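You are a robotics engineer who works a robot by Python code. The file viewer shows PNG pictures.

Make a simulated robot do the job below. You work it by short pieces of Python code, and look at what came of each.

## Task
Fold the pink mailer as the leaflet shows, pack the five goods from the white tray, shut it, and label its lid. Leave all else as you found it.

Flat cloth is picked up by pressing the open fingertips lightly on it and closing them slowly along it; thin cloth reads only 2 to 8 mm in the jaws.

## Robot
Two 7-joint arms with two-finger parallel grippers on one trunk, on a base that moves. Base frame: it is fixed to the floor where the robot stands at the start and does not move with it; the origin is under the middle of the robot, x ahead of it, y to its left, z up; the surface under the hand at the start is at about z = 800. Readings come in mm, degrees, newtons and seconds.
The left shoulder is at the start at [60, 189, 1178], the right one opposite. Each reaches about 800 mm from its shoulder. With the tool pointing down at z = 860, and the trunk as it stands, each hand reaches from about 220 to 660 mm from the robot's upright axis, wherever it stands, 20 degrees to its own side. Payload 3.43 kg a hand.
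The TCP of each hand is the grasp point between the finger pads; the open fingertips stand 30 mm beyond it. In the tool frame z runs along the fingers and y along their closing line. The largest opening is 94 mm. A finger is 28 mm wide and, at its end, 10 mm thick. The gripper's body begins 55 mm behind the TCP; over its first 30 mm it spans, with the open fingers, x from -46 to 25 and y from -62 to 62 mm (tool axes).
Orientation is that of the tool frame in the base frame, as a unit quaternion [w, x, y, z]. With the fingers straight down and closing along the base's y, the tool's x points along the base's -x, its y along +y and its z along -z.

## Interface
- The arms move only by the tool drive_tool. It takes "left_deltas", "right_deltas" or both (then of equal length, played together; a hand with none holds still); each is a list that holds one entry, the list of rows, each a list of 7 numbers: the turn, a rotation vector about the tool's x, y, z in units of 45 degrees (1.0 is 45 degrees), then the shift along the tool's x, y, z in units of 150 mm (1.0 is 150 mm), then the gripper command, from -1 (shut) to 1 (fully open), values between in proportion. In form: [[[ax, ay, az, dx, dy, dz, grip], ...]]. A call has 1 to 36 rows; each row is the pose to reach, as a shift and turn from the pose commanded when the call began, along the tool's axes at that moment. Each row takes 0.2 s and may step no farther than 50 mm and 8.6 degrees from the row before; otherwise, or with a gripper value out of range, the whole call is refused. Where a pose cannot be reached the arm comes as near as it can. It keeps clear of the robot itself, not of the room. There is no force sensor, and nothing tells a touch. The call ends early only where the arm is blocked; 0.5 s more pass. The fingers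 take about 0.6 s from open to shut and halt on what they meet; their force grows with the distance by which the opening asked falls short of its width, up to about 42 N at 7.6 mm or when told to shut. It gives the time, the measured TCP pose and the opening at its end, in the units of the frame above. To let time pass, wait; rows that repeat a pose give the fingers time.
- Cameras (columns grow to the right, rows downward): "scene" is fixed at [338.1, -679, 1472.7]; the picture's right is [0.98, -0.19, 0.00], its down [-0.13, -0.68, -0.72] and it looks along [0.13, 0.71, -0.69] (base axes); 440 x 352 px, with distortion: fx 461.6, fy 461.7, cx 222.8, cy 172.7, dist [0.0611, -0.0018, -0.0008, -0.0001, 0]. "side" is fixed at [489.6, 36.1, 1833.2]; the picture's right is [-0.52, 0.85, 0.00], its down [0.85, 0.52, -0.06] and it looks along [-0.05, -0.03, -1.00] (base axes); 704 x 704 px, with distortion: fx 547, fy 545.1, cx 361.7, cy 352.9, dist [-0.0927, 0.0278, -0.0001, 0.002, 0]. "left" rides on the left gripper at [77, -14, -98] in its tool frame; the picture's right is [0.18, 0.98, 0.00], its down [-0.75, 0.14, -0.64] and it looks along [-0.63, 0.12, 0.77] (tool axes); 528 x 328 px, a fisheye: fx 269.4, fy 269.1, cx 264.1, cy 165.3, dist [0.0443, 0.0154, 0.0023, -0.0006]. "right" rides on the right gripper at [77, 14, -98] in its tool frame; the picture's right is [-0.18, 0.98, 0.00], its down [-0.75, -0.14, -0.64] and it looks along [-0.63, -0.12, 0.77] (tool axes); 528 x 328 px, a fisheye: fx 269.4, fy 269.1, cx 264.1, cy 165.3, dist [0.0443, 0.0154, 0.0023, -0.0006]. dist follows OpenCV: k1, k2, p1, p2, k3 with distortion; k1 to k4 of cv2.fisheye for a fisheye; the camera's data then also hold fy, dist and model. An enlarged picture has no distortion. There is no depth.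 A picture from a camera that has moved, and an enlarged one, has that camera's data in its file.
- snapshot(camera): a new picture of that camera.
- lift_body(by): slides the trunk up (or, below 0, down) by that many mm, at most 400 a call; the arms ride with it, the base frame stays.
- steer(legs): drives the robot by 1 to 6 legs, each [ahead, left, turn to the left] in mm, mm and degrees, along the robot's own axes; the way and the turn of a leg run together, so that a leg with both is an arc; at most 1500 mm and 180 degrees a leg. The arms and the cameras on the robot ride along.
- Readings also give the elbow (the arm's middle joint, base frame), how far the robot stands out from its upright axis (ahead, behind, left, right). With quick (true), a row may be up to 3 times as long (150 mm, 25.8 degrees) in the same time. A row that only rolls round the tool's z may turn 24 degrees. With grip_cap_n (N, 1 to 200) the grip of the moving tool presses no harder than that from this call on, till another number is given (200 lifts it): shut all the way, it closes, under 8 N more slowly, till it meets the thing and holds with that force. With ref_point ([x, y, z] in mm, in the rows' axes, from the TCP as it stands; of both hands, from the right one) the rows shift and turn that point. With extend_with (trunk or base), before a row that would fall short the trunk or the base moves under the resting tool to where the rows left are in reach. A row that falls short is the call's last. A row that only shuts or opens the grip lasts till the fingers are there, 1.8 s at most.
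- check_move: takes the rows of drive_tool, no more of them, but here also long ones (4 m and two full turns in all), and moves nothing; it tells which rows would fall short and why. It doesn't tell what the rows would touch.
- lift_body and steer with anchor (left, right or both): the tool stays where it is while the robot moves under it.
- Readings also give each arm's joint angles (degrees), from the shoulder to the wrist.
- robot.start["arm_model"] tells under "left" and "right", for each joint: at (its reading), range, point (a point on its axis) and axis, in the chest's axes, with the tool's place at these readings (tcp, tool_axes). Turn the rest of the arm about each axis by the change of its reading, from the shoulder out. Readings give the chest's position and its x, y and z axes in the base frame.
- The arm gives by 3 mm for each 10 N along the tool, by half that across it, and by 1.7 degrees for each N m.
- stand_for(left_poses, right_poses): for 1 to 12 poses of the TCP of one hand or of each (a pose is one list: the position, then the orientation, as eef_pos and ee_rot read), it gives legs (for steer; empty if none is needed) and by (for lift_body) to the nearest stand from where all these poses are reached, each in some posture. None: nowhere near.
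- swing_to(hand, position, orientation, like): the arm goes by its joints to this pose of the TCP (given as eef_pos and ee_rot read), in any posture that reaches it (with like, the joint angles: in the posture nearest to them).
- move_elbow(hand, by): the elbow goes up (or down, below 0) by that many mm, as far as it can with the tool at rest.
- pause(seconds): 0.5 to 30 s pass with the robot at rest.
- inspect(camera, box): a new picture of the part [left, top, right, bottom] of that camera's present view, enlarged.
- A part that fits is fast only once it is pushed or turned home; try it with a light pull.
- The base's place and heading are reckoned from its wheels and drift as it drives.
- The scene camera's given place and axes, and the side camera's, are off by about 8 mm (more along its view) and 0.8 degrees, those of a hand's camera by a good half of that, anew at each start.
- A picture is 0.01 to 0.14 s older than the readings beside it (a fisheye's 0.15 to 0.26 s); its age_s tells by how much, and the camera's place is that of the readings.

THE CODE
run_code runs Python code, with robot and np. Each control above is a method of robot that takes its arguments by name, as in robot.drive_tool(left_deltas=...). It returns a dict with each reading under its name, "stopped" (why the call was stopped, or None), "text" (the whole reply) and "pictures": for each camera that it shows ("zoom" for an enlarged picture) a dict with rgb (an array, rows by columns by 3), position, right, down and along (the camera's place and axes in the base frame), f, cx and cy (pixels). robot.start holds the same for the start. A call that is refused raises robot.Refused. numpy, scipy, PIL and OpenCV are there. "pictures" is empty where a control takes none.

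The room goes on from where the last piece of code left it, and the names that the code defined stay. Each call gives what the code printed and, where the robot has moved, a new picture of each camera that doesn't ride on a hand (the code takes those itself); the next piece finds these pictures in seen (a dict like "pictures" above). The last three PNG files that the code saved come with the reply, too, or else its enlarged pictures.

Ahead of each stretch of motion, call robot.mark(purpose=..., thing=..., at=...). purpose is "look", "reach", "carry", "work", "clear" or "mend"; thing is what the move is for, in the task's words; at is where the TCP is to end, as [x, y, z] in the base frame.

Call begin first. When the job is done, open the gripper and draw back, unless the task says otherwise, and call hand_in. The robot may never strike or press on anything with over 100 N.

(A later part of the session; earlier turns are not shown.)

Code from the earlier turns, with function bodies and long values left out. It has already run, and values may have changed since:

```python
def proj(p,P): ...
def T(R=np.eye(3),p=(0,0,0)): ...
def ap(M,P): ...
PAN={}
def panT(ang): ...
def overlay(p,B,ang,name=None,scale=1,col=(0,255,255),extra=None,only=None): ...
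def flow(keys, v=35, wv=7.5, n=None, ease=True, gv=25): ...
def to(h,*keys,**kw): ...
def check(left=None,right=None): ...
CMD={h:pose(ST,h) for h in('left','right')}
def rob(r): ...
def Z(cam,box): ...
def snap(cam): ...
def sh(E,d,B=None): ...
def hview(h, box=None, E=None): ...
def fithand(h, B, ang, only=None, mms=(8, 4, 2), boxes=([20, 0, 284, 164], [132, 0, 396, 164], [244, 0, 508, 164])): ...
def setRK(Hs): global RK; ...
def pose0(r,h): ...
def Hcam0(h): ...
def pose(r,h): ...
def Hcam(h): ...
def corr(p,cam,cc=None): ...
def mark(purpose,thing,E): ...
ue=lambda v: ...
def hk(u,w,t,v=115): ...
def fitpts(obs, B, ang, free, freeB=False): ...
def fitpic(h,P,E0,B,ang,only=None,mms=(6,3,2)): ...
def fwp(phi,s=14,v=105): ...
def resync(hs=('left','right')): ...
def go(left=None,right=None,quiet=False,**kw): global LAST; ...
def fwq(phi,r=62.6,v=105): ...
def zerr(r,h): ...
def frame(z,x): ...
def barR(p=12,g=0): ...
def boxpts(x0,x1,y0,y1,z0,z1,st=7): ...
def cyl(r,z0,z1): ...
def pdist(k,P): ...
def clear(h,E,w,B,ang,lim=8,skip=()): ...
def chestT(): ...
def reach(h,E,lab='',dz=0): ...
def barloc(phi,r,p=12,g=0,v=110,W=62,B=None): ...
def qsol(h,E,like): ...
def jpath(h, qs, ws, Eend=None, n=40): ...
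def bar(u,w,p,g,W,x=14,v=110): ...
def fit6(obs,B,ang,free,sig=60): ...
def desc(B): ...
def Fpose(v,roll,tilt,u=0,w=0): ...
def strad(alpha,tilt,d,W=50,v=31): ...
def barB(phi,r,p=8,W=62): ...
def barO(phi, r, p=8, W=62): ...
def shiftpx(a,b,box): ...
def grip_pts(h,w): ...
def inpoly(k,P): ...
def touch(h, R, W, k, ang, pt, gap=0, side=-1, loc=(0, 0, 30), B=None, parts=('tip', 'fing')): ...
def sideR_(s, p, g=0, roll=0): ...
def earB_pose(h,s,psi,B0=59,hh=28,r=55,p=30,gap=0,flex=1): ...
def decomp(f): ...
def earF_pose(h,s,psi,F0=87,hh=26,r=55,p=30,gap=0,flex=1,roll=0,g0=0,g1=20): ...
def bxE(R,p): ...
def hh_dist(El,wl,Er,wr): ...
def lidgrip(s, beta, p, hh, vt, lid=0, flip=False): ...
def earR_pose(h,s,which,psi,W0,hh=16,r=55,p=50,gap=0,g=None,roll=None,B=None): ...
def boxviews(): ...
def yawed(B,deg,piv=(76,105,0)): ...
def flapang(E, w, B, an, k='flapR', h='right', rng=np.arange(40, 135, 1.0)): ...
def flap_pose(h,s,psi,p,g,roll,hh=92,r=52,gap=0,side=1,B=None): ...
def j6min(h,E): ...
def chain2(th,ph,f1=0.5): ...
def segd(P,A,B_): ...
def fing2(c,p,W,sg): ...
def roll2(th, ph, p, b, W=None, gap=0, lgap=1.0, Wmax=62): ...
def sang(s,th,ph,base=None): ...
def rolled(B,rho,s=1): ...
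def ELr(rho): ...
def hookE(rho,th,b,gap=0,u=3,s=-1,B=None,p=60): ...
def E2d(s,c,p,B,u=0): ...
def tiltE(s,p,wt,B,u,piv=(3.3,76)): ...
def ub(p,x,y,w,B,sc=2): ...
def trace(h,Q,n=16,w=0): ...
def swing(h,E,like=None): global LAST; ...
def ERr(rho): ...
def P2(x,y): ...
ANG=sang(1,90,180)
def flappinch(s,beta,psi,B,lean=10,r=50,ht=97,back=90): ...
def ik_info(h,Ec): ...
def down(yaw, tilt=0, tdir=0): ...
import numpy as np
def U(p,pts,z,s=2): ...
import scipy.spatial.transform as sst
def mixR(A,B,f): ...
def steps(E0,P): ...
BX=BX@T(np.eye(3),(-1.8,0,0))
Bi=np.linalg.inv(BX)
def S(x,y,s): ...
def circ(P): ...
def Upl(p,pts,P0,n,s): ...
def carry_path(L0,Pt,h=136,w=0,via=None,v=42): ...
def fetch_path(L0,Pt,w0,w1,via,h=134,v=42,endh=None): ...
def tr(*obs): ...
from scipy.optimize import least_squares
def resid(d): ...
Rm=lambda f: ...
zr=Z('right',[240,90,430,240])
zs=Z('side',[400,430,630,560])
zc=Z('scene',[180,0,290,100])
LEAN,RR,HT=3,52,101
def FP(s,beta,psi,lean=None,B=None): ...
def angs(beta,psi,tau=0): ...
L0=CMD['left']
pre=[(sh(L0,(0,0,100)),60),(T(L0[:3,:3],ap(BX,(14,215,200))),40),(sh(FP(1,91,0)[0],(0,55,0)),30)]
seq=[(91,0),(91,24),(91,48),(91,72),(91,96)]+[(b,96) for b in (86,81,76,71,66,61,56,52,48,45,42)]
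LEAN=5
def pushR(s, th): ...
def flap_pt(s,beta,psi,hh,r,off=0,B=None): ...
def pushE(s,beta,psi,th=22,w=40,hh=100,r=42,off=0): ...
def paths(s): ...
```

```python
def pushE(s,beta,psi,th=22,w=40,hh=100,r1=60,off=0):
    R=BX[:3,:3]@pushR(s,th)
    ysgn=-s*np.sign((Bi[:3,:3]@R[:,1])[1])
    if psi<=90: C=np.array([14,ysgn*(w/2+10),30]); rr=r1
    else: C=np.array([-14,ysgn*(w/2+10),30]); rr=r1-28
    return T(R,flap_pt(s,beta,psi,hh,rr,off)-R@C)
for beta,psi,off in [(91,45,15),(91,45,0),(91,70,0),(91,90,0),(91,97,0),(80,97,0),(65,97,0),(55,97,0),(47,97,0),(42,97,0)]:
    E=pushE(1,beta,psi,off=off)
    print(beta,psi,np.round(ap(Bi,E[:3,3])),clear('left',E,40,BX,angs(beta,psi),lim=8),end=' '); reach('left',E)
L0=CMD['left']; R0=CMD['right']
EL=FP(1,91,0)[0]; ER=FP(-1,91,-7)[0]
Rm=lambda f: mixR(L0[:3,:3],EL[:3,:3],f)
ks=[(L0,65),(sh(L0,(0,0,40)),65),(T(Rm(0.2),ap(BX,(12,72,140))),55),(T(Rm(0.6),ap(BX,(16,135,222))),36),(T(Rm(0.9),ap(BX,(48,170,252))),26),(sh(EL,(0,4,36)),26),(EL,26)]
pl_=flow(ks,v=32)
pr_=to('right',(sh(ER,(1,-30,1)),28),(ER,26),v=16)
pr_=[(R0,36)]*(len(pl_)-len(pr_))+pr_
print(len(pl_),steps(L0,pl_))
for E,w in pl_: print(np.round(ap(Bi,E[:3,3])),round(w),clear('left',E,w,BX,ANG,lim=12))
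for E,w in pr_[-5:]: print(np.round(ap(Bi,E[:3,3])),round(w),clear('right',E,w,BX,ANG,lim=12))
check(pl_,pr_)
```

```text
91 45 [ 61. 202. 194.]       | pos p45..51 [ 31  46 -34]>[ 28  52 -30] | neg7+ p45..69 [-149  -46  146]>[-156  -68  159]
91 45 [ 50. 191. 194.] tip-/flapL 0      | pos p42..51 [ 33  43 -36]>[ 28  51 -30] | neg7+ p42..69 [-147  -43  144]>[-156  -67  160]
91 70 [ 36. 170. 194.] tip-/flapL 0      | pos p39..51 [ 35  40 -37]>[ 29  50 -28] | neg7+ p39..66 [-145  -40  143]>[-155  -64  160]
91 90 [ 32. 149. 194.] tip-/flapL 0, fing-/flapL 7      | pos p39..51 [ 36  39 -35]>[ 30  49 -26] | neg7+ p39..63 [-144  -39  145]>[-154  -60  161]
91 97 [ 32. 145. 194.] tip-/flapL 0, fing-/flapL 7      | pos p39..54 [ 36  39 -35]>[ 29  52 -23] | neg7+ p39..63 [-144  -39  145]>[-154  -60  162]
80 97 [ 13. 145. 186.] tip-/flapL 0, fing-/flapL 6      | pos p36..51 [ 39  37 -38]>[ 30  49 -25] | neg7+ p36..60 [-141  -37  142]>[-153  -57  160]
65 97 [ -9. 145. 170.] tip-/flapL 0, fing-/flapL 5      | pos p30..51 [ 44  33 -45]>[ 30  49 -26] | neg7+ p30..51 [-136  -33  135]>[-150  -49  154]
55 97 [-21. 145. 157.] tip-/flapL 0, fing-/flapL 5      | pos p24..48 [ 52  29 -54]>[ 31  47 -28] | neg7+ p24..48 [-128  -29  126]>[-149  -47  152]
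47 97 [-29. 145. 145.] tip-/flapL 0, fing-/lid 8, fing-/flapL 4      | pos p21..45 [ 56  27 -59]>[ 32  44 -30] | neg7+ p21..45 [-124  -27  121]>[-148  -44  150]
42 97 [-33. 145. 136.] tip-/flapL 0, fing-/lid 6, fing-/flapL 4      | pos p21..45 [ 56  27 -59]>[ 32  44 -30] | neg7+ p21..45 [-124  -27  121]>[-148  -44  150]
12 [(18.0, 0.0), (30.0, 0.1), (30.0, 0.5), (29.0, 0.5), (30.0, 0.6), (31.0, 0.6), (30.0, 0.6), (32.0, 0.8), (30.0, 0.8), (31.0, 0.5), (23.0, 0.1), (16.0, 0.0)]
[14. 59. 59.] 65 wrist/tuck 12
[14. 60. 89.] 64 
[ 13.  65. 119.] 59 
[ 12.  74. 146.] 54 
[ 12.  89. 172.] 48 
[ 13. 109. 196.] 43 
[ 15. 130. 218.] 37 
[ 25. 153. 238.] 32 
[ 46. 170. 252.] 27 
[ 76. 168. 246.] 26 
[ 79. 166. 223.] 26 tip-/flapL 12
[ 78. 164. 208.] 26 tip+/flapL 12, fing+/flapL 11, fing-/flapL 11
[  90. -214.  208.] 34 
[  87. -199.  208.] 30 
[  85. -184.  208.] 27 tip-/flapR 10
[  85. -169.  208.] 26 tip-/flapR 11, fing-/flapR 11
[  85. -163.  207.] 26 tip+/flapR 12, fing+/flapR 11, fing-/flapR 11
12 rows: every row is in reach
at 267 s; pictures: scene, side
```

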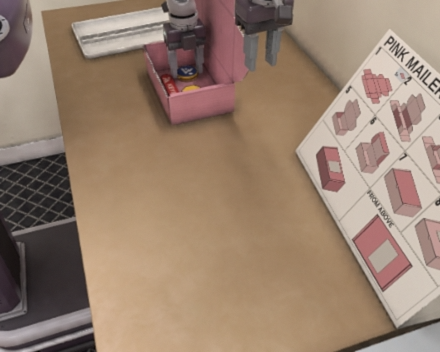

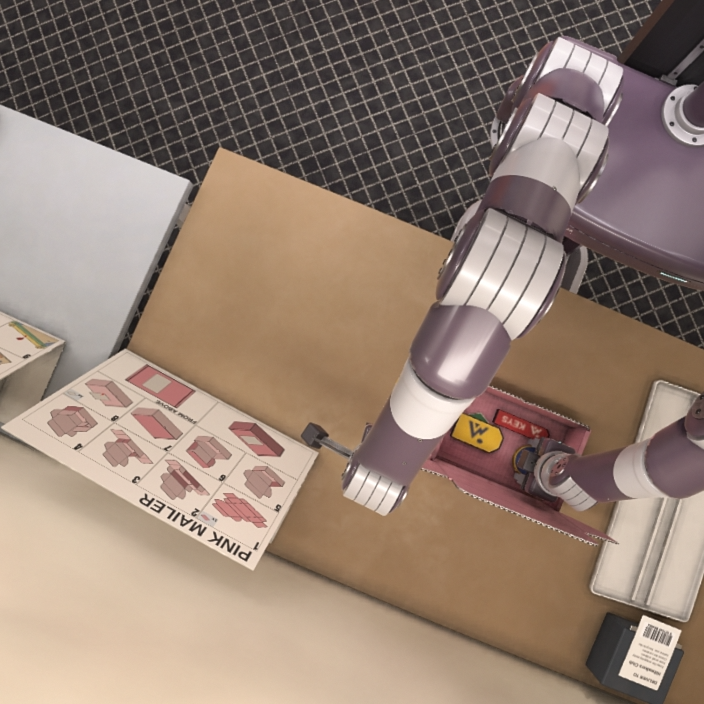

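```python
mark('clear','blue disc',L0)
r=go([(L0,65)],None,quiet=True)
mark('reach','dust flaps of the pink mailer',EL)
r=go(pl_,pr_)
pl=snap('left'); overlay(pl,BX,ANG,'l.png',2,only=['lid','flapL','spineL','front','tuck'])
prr=snap('right'); overlay(prr,BX,ANG,'r.png',2,only=['lid','flapR','spineR','front','tuck'])
zs=Z('side',[400,370,640,580]); overlay(zs,BX,ANG,'zs.png',1.5,only=['lid','tuck','flapL','flapR','spineL'])
```

```text
left box [ 79.7 164.4 208.2] err [1.3 0.7 0.7] rot [-0.1  0.1 -0.4] w 26.2 q [  0  50   4  83   8  44 -95]
right box [  85.9 -164.3  208.2] err [ 0.8 -1.   0.8] rot [0.1 0.2 0. ] w 26.2 q [  -1   53    1   81    7   46 -101]
t 271.0 chest z 1223.5 stopped None
at 271 s; pictures: scene, side, l.png, r.png, zs.png
```

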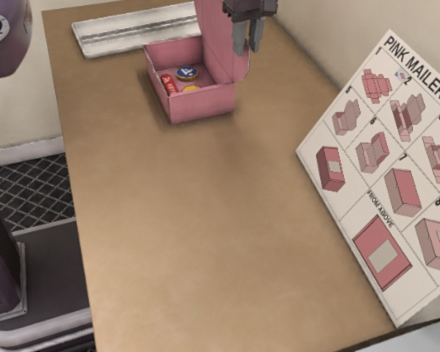

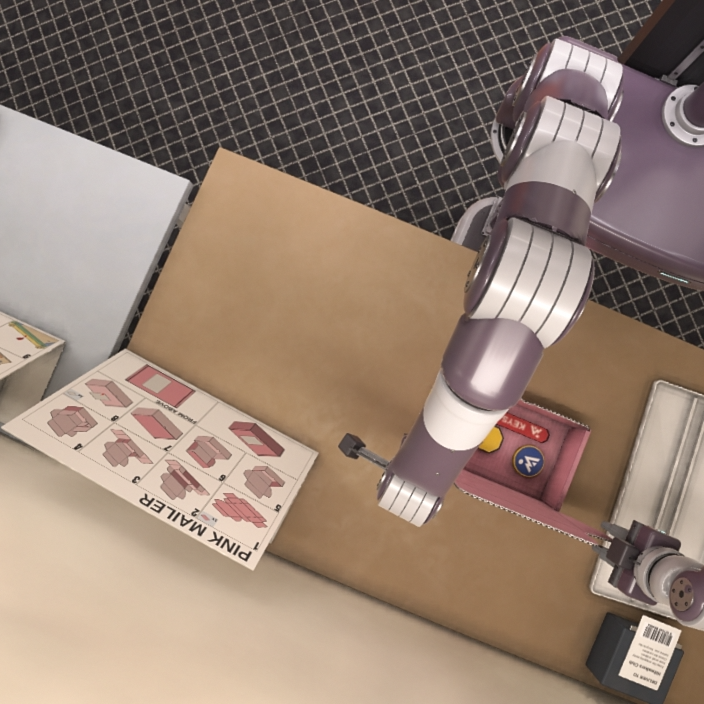

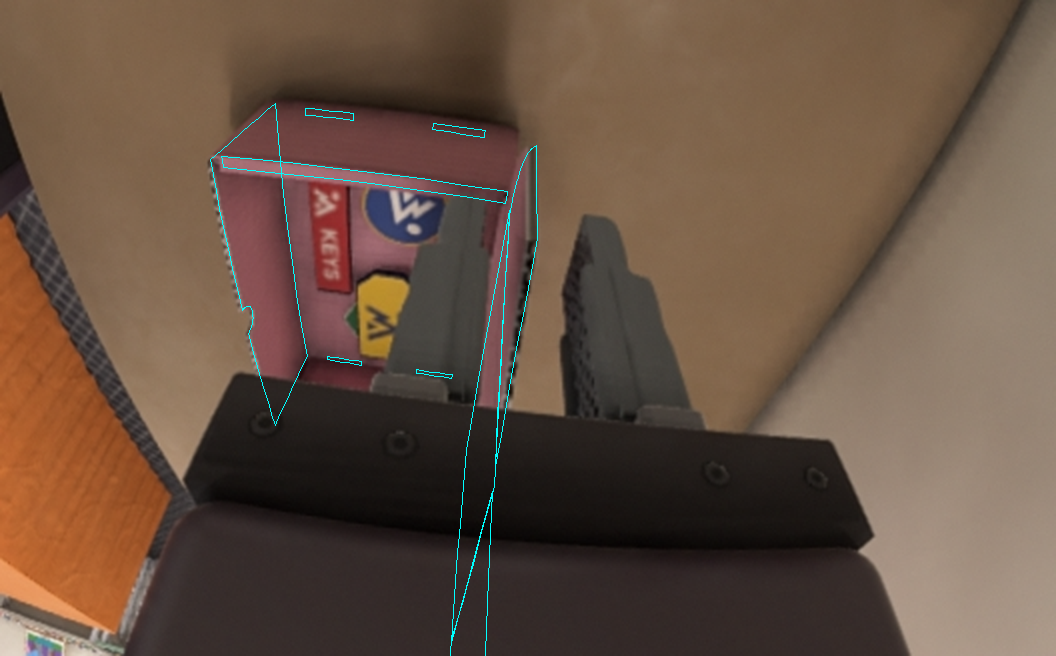

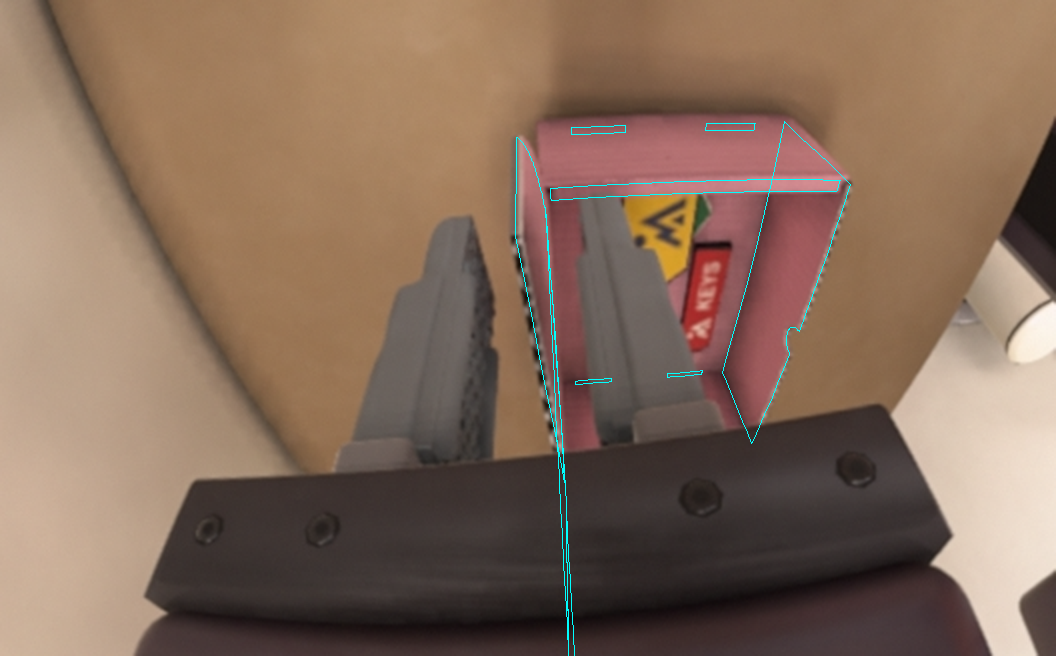

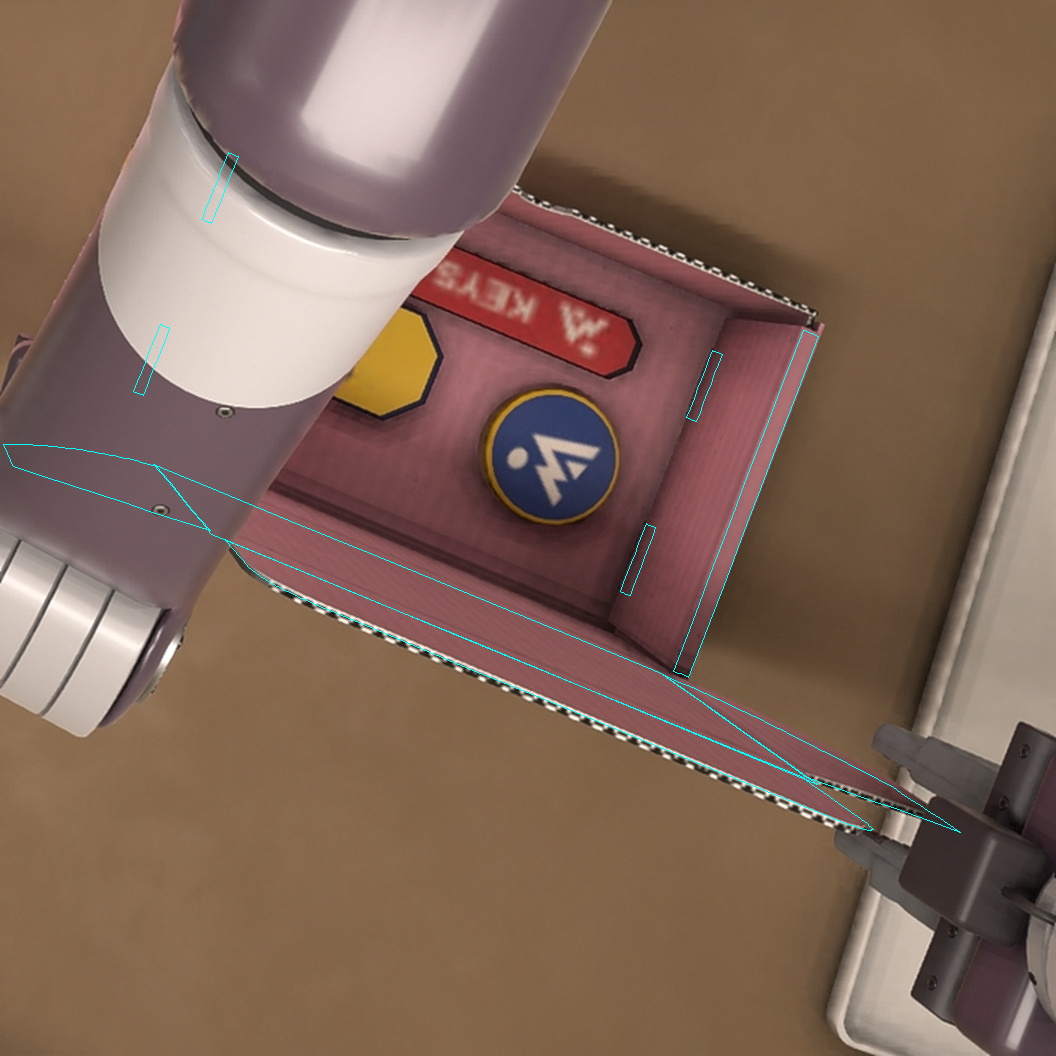

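```python
r=go([(EL,0)],[(ER,0)],grip_cap_n=12)
assert 1<r['left_gripper_width']<9 and 1<r['right_gripper_width']<9
N=15
f=np.r_[0.5,np.ones(N-2),0.6]; f=np.cumsum(f)/f.sum()
pl_=[(FP(1,91,100*x)[0],0) for x in f]; pr_=[(FP(-1,91,-7+107*x)[0],0) for x in f]
print(steps(ER,pr_)); print(clear('left',pl_[-1][0],3,BX,angs(91,100),lim=12,skip=('flapL',)),hh_dist(pl_[-1][0],3,pr_[-1][0],3))
mark('work','dust flaps of the pink mailer',pl_[-1][0])
r=go(pl_,pr_)
A_=angs(91,100)
pl=snap('left'); overlay(pl,BX,A_,'l.png',2,only=['lid','flapL','spineL','front','tuck'])
prr=snap('right'); overlay(prr,BX,A_,'r.png',2,only=['lid','flapR','spineR','front','tuck'])
zc=Z('scene',[120,0,270,130]); overlay(zc,BX,A_,'zc.png',2,only=['front','sideR','spineL','spineR','lid','flapR','flapL'])
```

```text
left box [ 79.  164.4 208.5] err [0.6 0.7 1. ] rot [-0.3 -0.  -0.4] w 2.3 q [  0  50   4  83   8  44 -95]
right box [  84.8 -163.6  208.9] err [-0.3 -0.3  1.5] rot [0.1 0.3 0. ] w 1.8 q [  -1   53    1   81    7   47 -101]
t 272.8 chest z 1223.6 stopped None
[(4.0, 3.8), (7.0, 7.6), (7.0, 7.6), (7.0, 7.6), (7.0, 7.6), (7.0, 7.6), (7.0, 7.6), (7.0, 7.6), (7.0, 7.6), (7.0, 7.6), (7.0, 7.6), (7.0, 7.6), (7.0, 7.6), (7.0, 7.6), (4.0, 4.6)]
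hous/tuck 9 (np.float64(88.9), 'wrist', 'wrist')
left box [ 23.4 100.9 209.4] err [-1.3  1.3  0.9] rot [ 0.3 -0.2 -0.1] w 2.7 q [-12  39  10  98  -4  29  26]
right box [  23.4 -100.2  211. ] err [-1.3 -0.6  2.5] rot [-0.2 -0.2  0.2] w 1.8 q [-13  40   8  99  -4  29  26]
t 276.3 chest z 1223.0 stopped None
at 276 s; pictures: scene, side, l.png, r.png, zc.png
```

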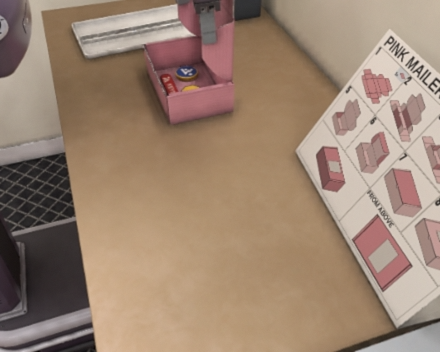

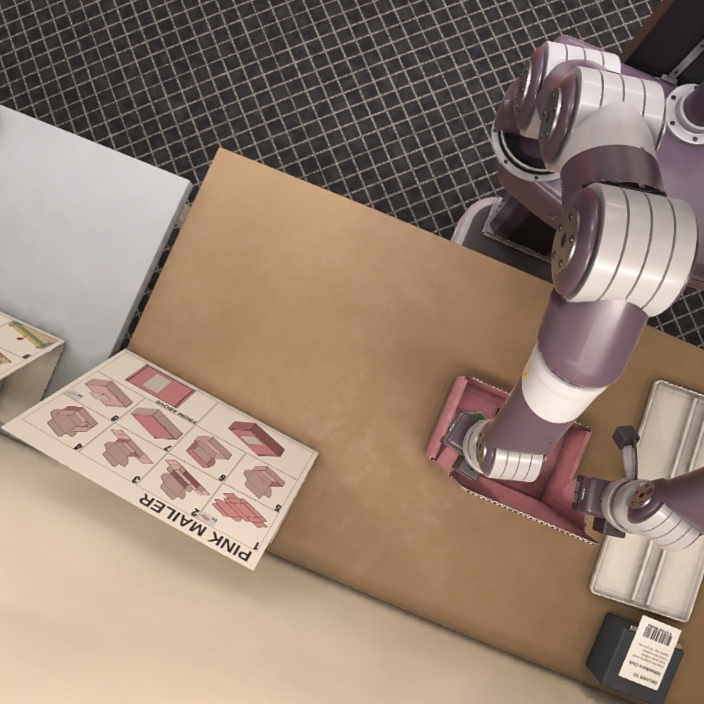

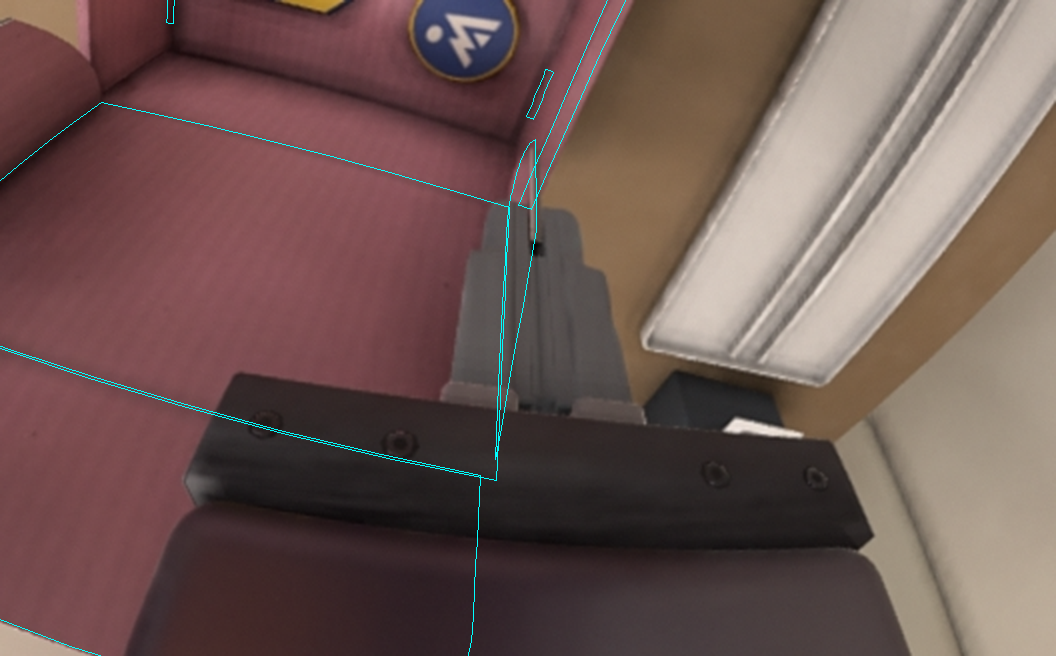

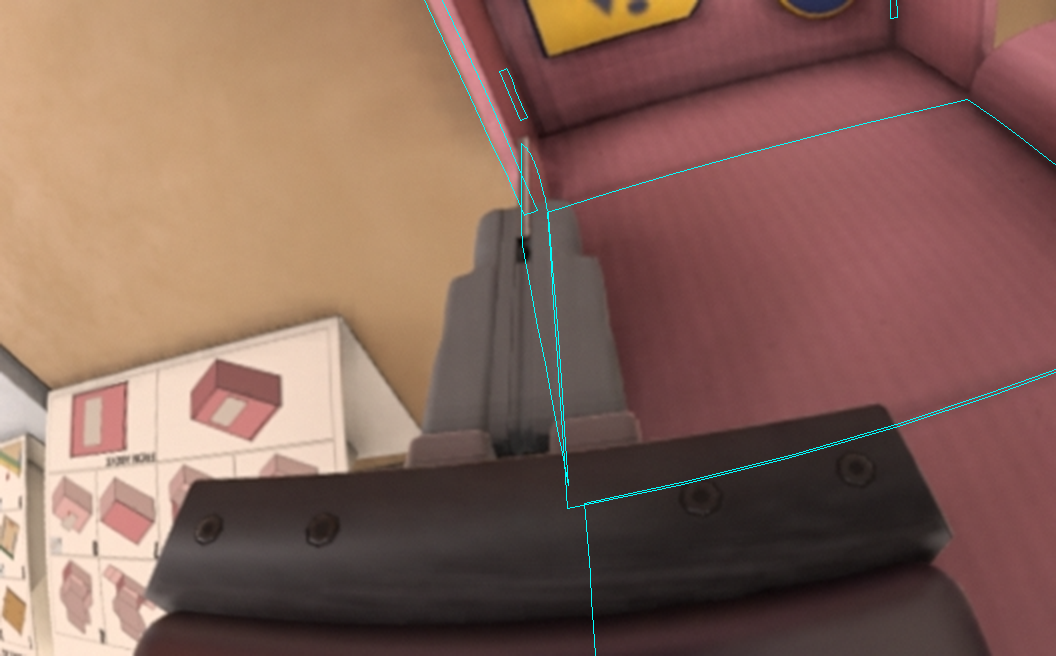

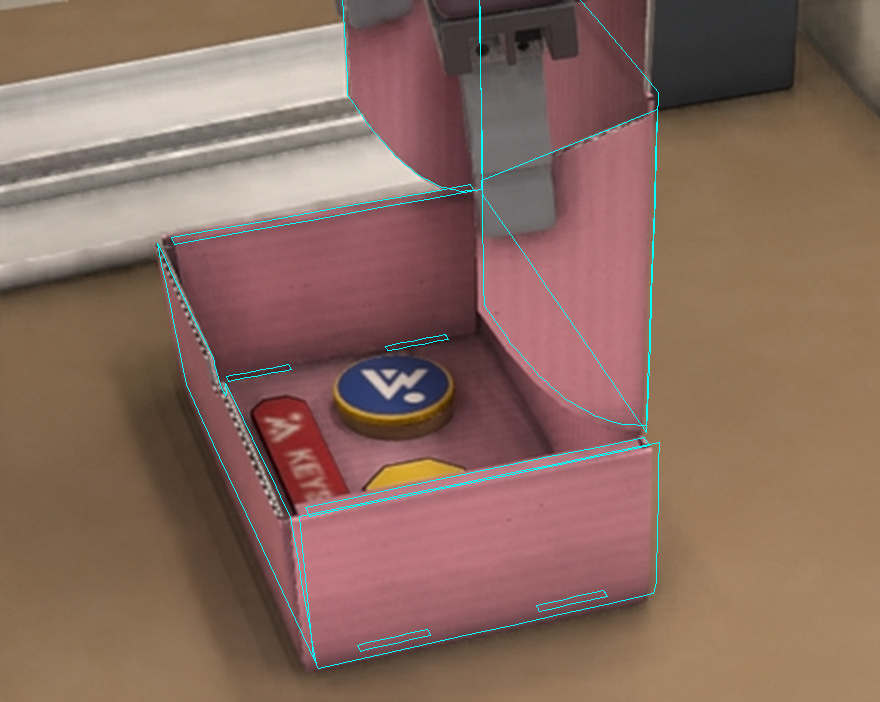

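```python
def trans(s):
    h='left' if s>0 else 'right'
    E1=CMD[h]; E2=pushE(s,91,45,off=18)
    Rm=lambda f: mixR(E1[:3,:3],E2[:3,:3],f)
    k1=T(Rm(0.1),ap(BX,(25,s*122,213)))
    k2=T(Rm(0.35),ap(BX,(24,s*142,240)))
    k3=T(Rm(0.75),ap(BX,(38,s*190,243)))
    k4=T(Rm(1),ap(BX,(56,s*208,226)))
    return [(E1,22),(sh(E1,(0,s*6,0)),40)]+flow([(sh(E1,(0,s*6,0)),40),(k1,42),(k2,42),(k3,40),(k4,40)],v=24,wv=5.5)
pl_=trans(1); pr_=trans(-1)
print(len(pl_),steps(CMD['left'],pl_))
for E,w in pl_[2:]: print(np.round(ap(Bi,E[:3,3])),round(w),clear('left',E,w,BX,angs(91,47),lim=12),'|',clear('left',E,w,BX,angs(91,35),lim=6))
mark('reach','dust flaps of the pink mailer',pushE(1,91,45))
r=go(pl_,pr_)
A_=angs(91,47)
pl=snap('left'); overlay(pl,BX,A_,'l.png',2,only=['lid','flapL','flapR','spineL','front','tuck'])
prr=snap('right'); overlay(prr,BX,A_,'r.png',2,only=['lid','flapR','flapL','spineR','front','tuck'])
zs=Z('side',[400,370,640,580]); overlay(zs,BX,A_,'zs.png',1.5,only=['lid','tuck','flapL','flapR','spineL','spineR'])
```

```text
9 [(0.0, 0.0), (6.0, 0.0), (14.0, 1.9), (22.0, 3.9), (18.0, 4.1), (23.0, 4.4), (22.0, 4.4), (21.0, 4.5), (10.0, 1.8)]
[ 25. 119. 212.] 42 tip+/flapL -1, fing+/flapL 10, hous/tuck 10 | 
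[ 24. 133. 229.] 42 tip+/flapL -0 | tip+/flapL 3
[ 25. 147. 241.] 42  | 
[ 31. 169. 242.] 41  | 
[ 38. 190. 243.] 40  | 
[ 50. 204. 233.] 40  | 
[ 56. 208. 226.] 40  | 
left box [ 56.2 209.4 225.8] err [ 0.2  1.4 -0.2] rot [ 0.1  0.1 -0. ] w 41.5 q [ 12  46   8  86  29  49 -33]
right box [  56.1 -209.   228. ] err [ 0.1 -1.   2. ] rot [0.3 0.1 0.2] w 42.1 q [ 12  46   6  86  29  50 -33]
t 279.4 chest z 1223.6 stopped None
at 279 s; pictures: scene, side, l.png, r.png, zs.png
```

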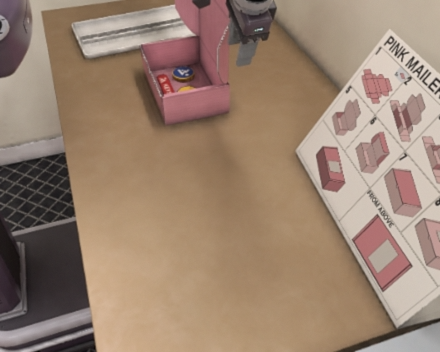

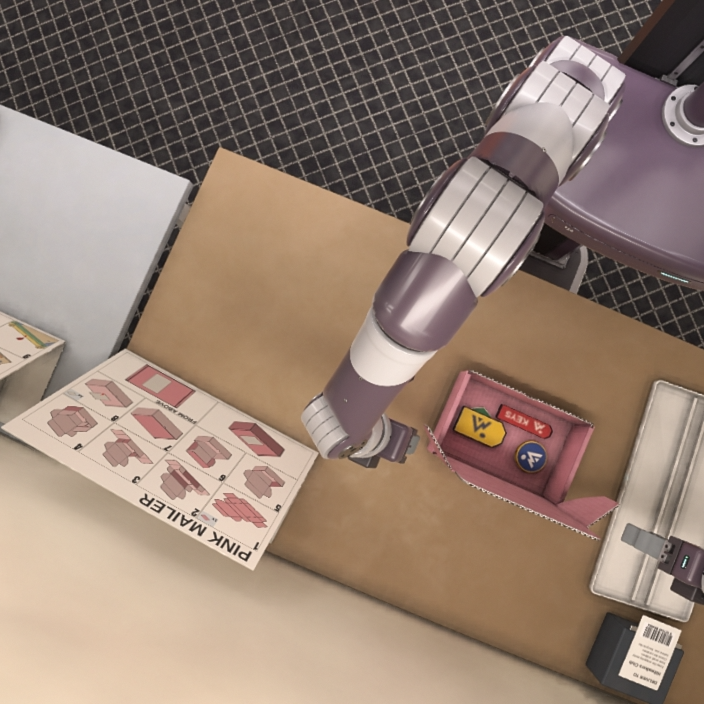

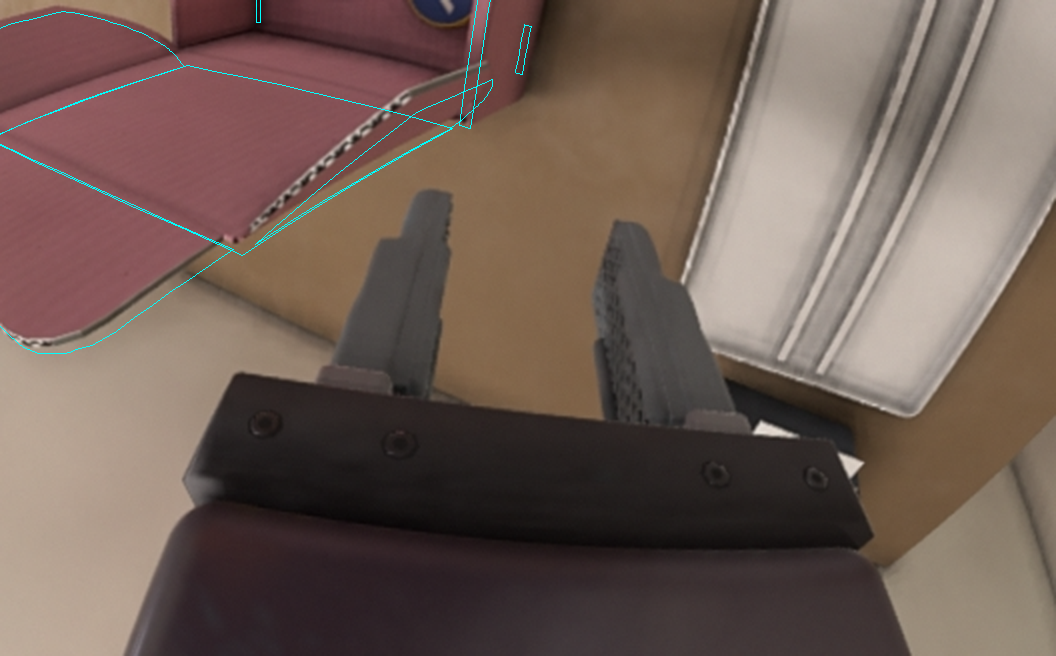

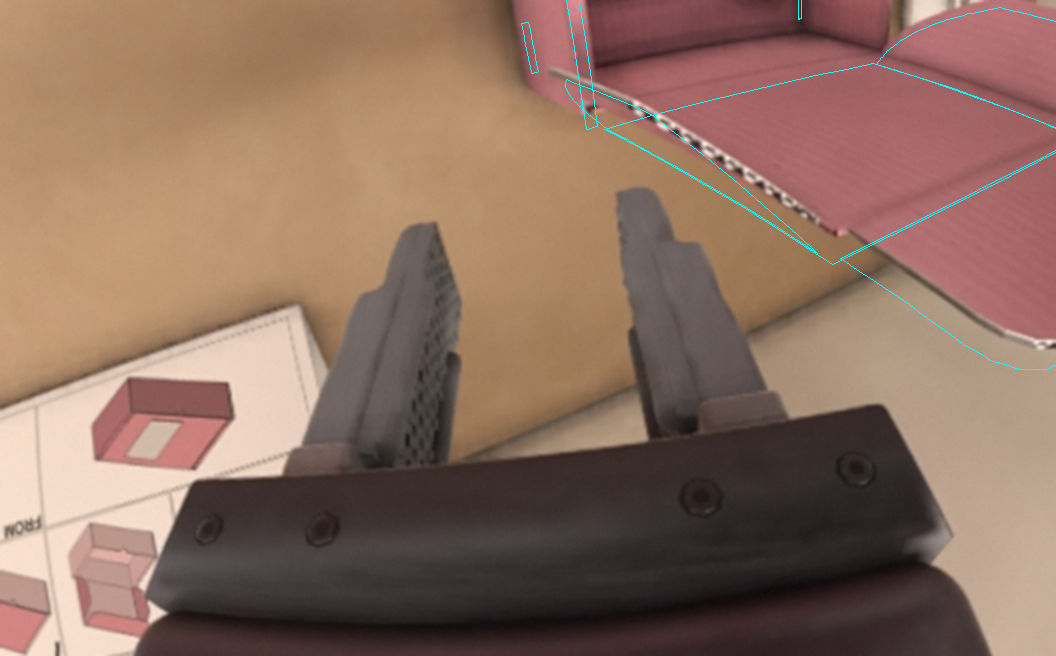

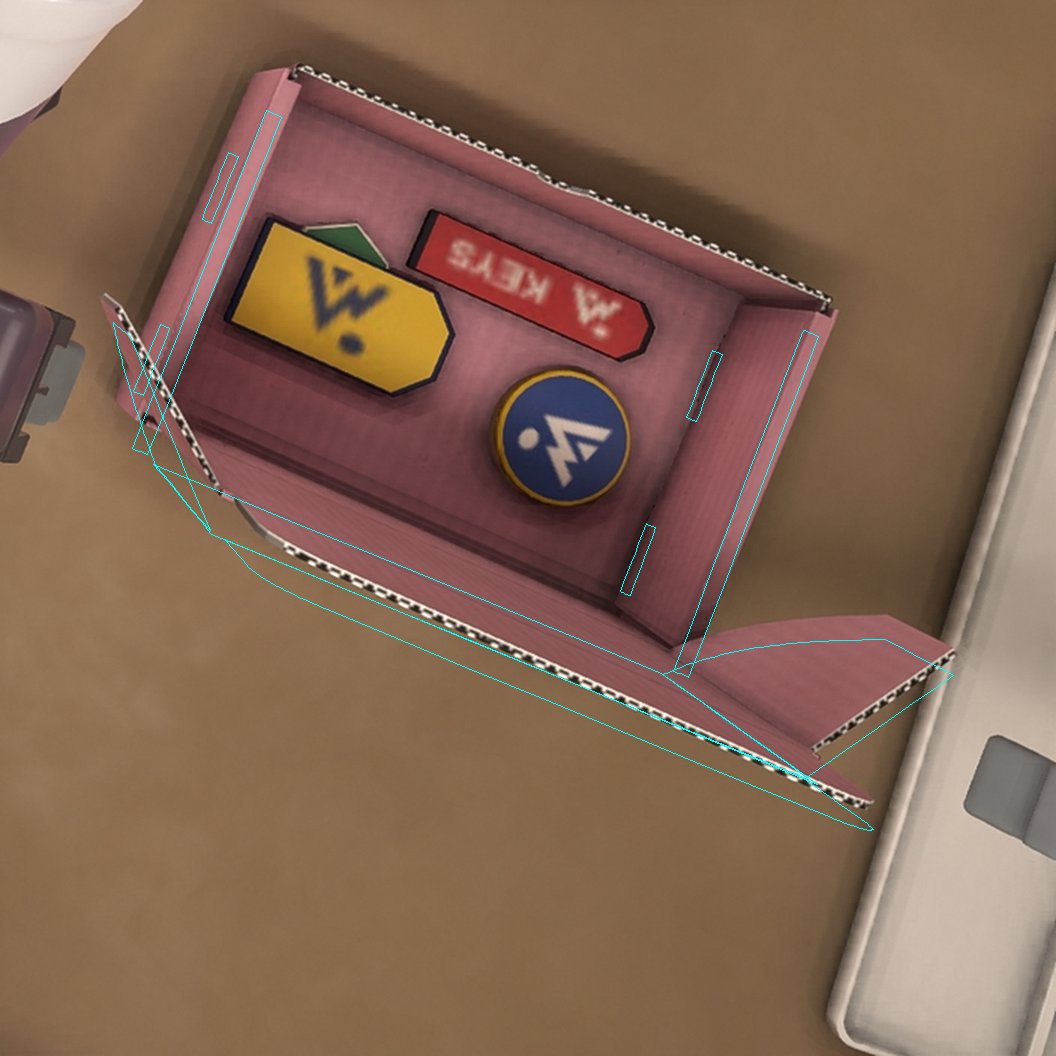

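```python
def fitg(obs,B0,A0,free,prior=None):
    # obs: (pic,scale,panel,(x,y,z) in panel,(px,py))
    def build(x):
        d=dict(zip(free,x))
        B=B0@T(sst.Rotation.from_euler('z',d.get('yaw',0),degrees=True).as_matrix(),(d.get('du',0),d.get('dv',0),0))
        A=dict(A0)
        for k in free:
            if k in A: A[k]=A0[k]+d[k]
        return B,A
    def res(x):
        B,A=build(x); M=panT(A); o=[]
        for p,s,k,q,px in obs:
            X=ap(B@M[k],q); c=np.array(p['position'],float)
            e=np.array(proj(p,np.array([X]))).ravel()-np.array(S(*px,s))
            o+=list(e*np.linalg.norm(X-c)/p['f'])
        return np.array(o+[0.02*xi for xi in x])
    o=least_squares(res,np.zeros(len(free)),loss='soft_l1')
    print(dict(zip(free,np.round(o.x,1)))); print(np.round(res(o.x)[:2*len(obs)].reshape(-1,2),1).tolist())
    return build(o.x)
print(PAN['spineL'][3],PAN['spineR'][3])
fl=lambda s,h,r:(152.84+h,s*(109.1+r),0)
obs=[(zs,1.5,'flapL',fl(1,118.7,68),(955,653)),(zs,1.5,'flapL',fl(1,65.5,68),(887,615)),(zs,1.5,'flapL',fl(1,142.6,0),(815,751)),
(zs,1.5,'flapR',fl(-1,118.7,68),(117,306)),(zs,1.5,'flapR',fl(-1,65.5,68),(103,295)),(zs,1.5,'flapR',fl(-1,142.6,0),(219,487)),
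(zs,1.5,'front',(-152.84,-117.4,0),(298,67)),(zs,1.5,'front',(-152.84,117.4,0),(830,303)),(zs,1.5,'front',(-152.84,-10.9,0),(540,174)),(zs,1.5,'front',(-152.84,10.9,0),(590,194)),
(pl,2,'flapL',fl(1,118.7,68),(406,95)),(pl,2,'flapL',fl(1,65.5,68),(487,62)),(pl,2,'flapL',fl(1,142.6,0),(243,237)),
(prr,2,'flapR',fl(-1,118.7,68),(632,103)),(prr,2,'flapR',fl(-1,65.5,68),(550,70)),(prr,2,'flapR',fl(-1,142.6,0),(826,226))]
B1,A1=fitg(obs,BX,angs(91,47),['du','dv','yaw','flapL','flapR','lid'])
overlay(zs,B1,A1,'zs.png',1.5,only=['lid','tuck','flapL','flapR','spineL','spineR','front'])
overlay(pl,B1,A1,'l.png',2,only=['lid','flapL','flapR','spineL','front','tuck'])
overlay(prr,B1,A1,'r.png',2,only=['lid','flapR','flapL','spineR','front','tuck'])
```

```text
[(73.50135732943338, 197.15774583790142), (73.40243221862661, 203.78572826195528), (-73.40243221862661, 203.78572826195528), (-73.50135732943338, 197.15774583790142)] [(73.50135732943338, -197.15774583790142), (73.40243221862661, -203.78572826195528), (-73.40243221862661, -203.78572826195528), (-73.50135732943338, -197.15774583790142)]
{'du': np.float64(-10.9), 'dv': np.float64(0.6), 'yaw': np.float64(-1.7), 'flapL': np.float64(3.0), 'flapR': np.float64(-8.6), 'lid': np.float64(-0.9)}
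[[-0.4, 0.3], [0.1, 1.1], [-2.8, 3.4], [0.3, 2.3], [-0.2, 0.9], [-0.2, 3.4], [0.4, 0.1], [0.6, -0.4], [-0.2, -0.2], [-0.4, 0.6], [0.7, -2.1], [0.3, -1.4], [2.7, -2.9], [-1.4, -1.2], [-2.0, -1.9], [-2.6, -1.1]]
at 279 s; pictures: zs.png, l.png, r.png
```

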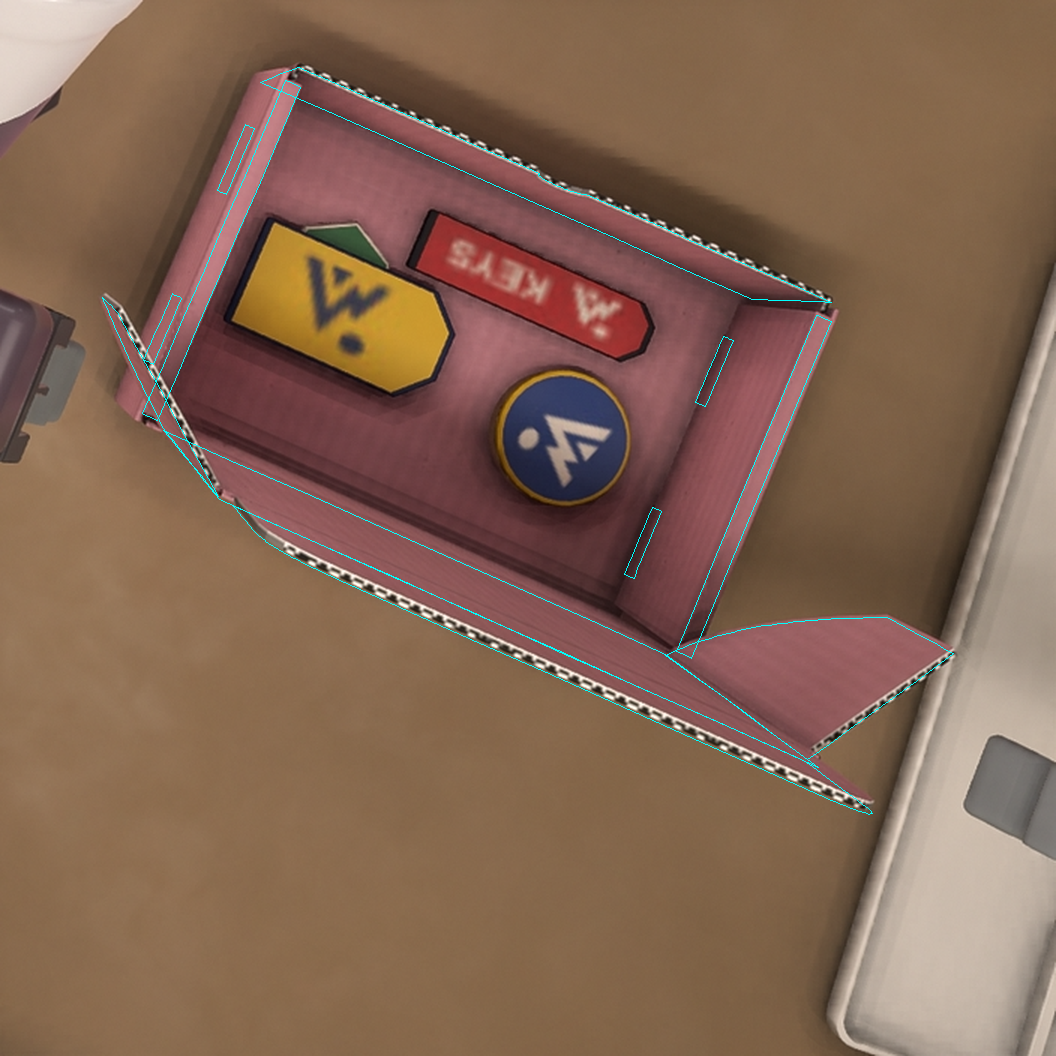

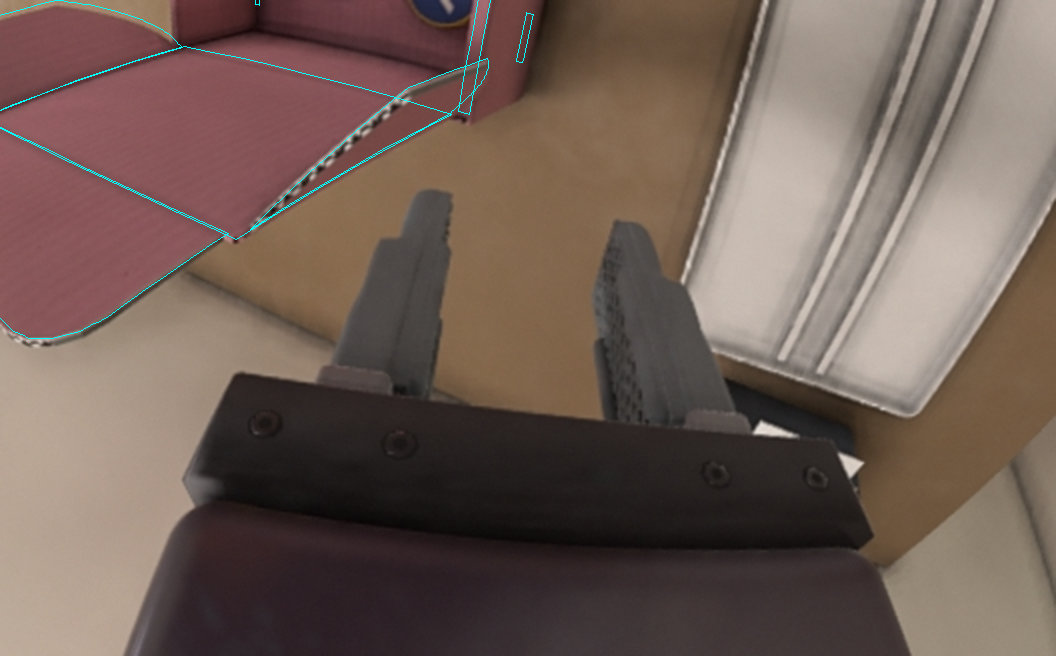

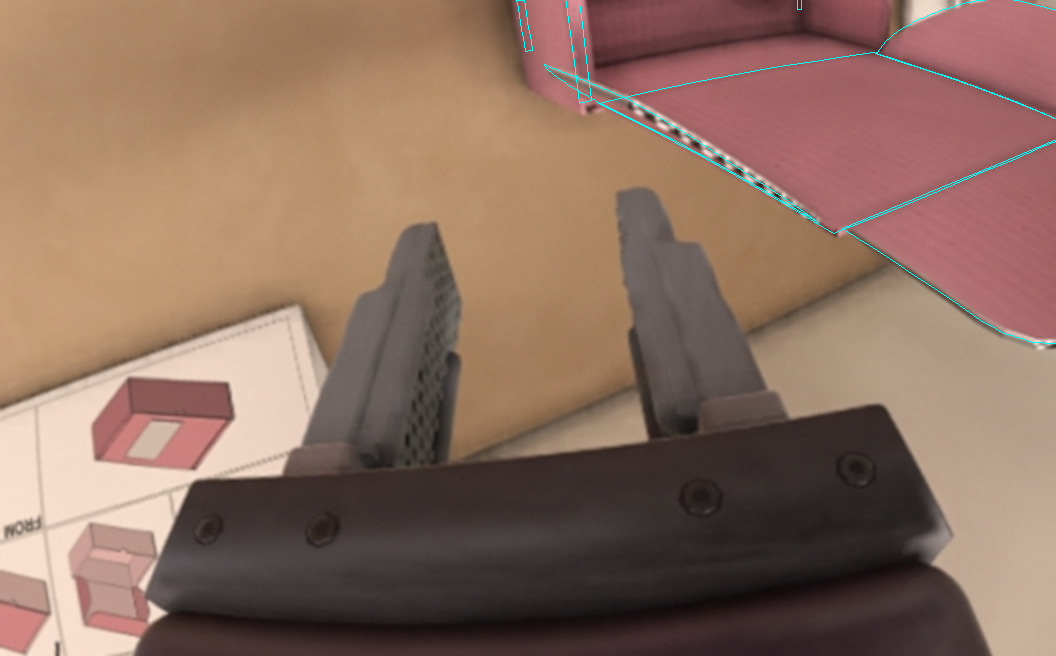

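```python
BX=B1@T(np.eye(3),(1,0,0)); Bi=np.linalg.inv(BX); ANG.update(lid=-1.5,flapL=50,flapR=38)
def pushin(s,p0):
    h='left' if s>0 else 'right'
    a=flow([(CMD[h],40),(pushE(s,91.5,p0,off=13),40),(pushE(s,91.5,p0,off=0),40)],n=4,ease=False)
    ps=[p0+(97-p0)*x for x in (0.18,0.38,0.58,0.76,0.9,1)]
    return a+[(pushE(s,91,p),40) for p in ps]
pl_=pushin(1,50); pr_=pushin(-1,38)
print(steps(CMD['left'],pl_)); print(steps(CMD['right'],pr_))
for E,w in pl_[:4]: print(np.round(ap(Bi,E[:3,3])),clear('left',E,w,BX,ANG,lim=16))
for E,w in pr_[:4]: print(np.round(ap(Bi,E[:3,3])),clear('right',E,w,BX,ANG,lim=16))
mark('work','dust flaps of the pink mailer',pl_[-1][0])
r=go(pl_,pr_)
A_=angs(91,97)
pl=snap('left'); overlay(pl,BX,A_,'l.png',2,only=['lid','flapL','flapR','spineL','front','tuck'])
prr=snap('right'); overlay(prr,BX,A_,'r.png',2,only=['lid','flapR','flapL','spineR','front','tuck'])
zs=Z('side',[400,350,640,580]); overlay(zs,BX,A_,'zs.png',1.5,only=['lid','tuck','flapL','flapR','spineL','spineR','front'])
```

```text
[(17.0, 0.6), (12.0, 0.6), (7.0, 0.5), (12.0, 0.0), (9.0, 0.0), (10.0, 0.0), (10.0, 0.0), (9.0, 0.0), (6.0, 0.0), (3.0, 0.0)]
[(17.0, 0.6), (12.0, 0.6), (5.0, 0.5), (12.0, 0.0), (12.0, 0.0), (12.0, 0.0), (12.0, 0.0), (11.0, 0.0), (8.0, 0.0), (3.0, 0.0)]
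[ 59. 207. 209.] 
[ 58. 203. 198.] 
[ 56. 197. 194.] tip-/flapL 12
[ 48. 188. 194.] tip-/flapL 0, fing-/flapL 10
[  71. -206.  209.] 
[  69. -205.  197.] tip+/flapR 16
[  66. -204.  194.] tip+/flapR 12
[  57. -196.  194.] tip+/flapR 0, fing+/flapR 10
left box [ 30.8 146.7 195.1] err [-1.2  1.3  1.3] rot [0.2 0.3 0.1] w 40.6 q [  5  42  13  93  36  39 -36]
right box [  32.7 -146.6  194.5] err [ 0.6 -1.1  0.7] rot [-0.4 -0.1 -0.1] w 40.8 q [  4  41  13  96  38  37 -35]
t 281.9 chest z 1223.5 stopped None
at 282 s; pictures: scene, side, l.png, r.png, zs.png
```

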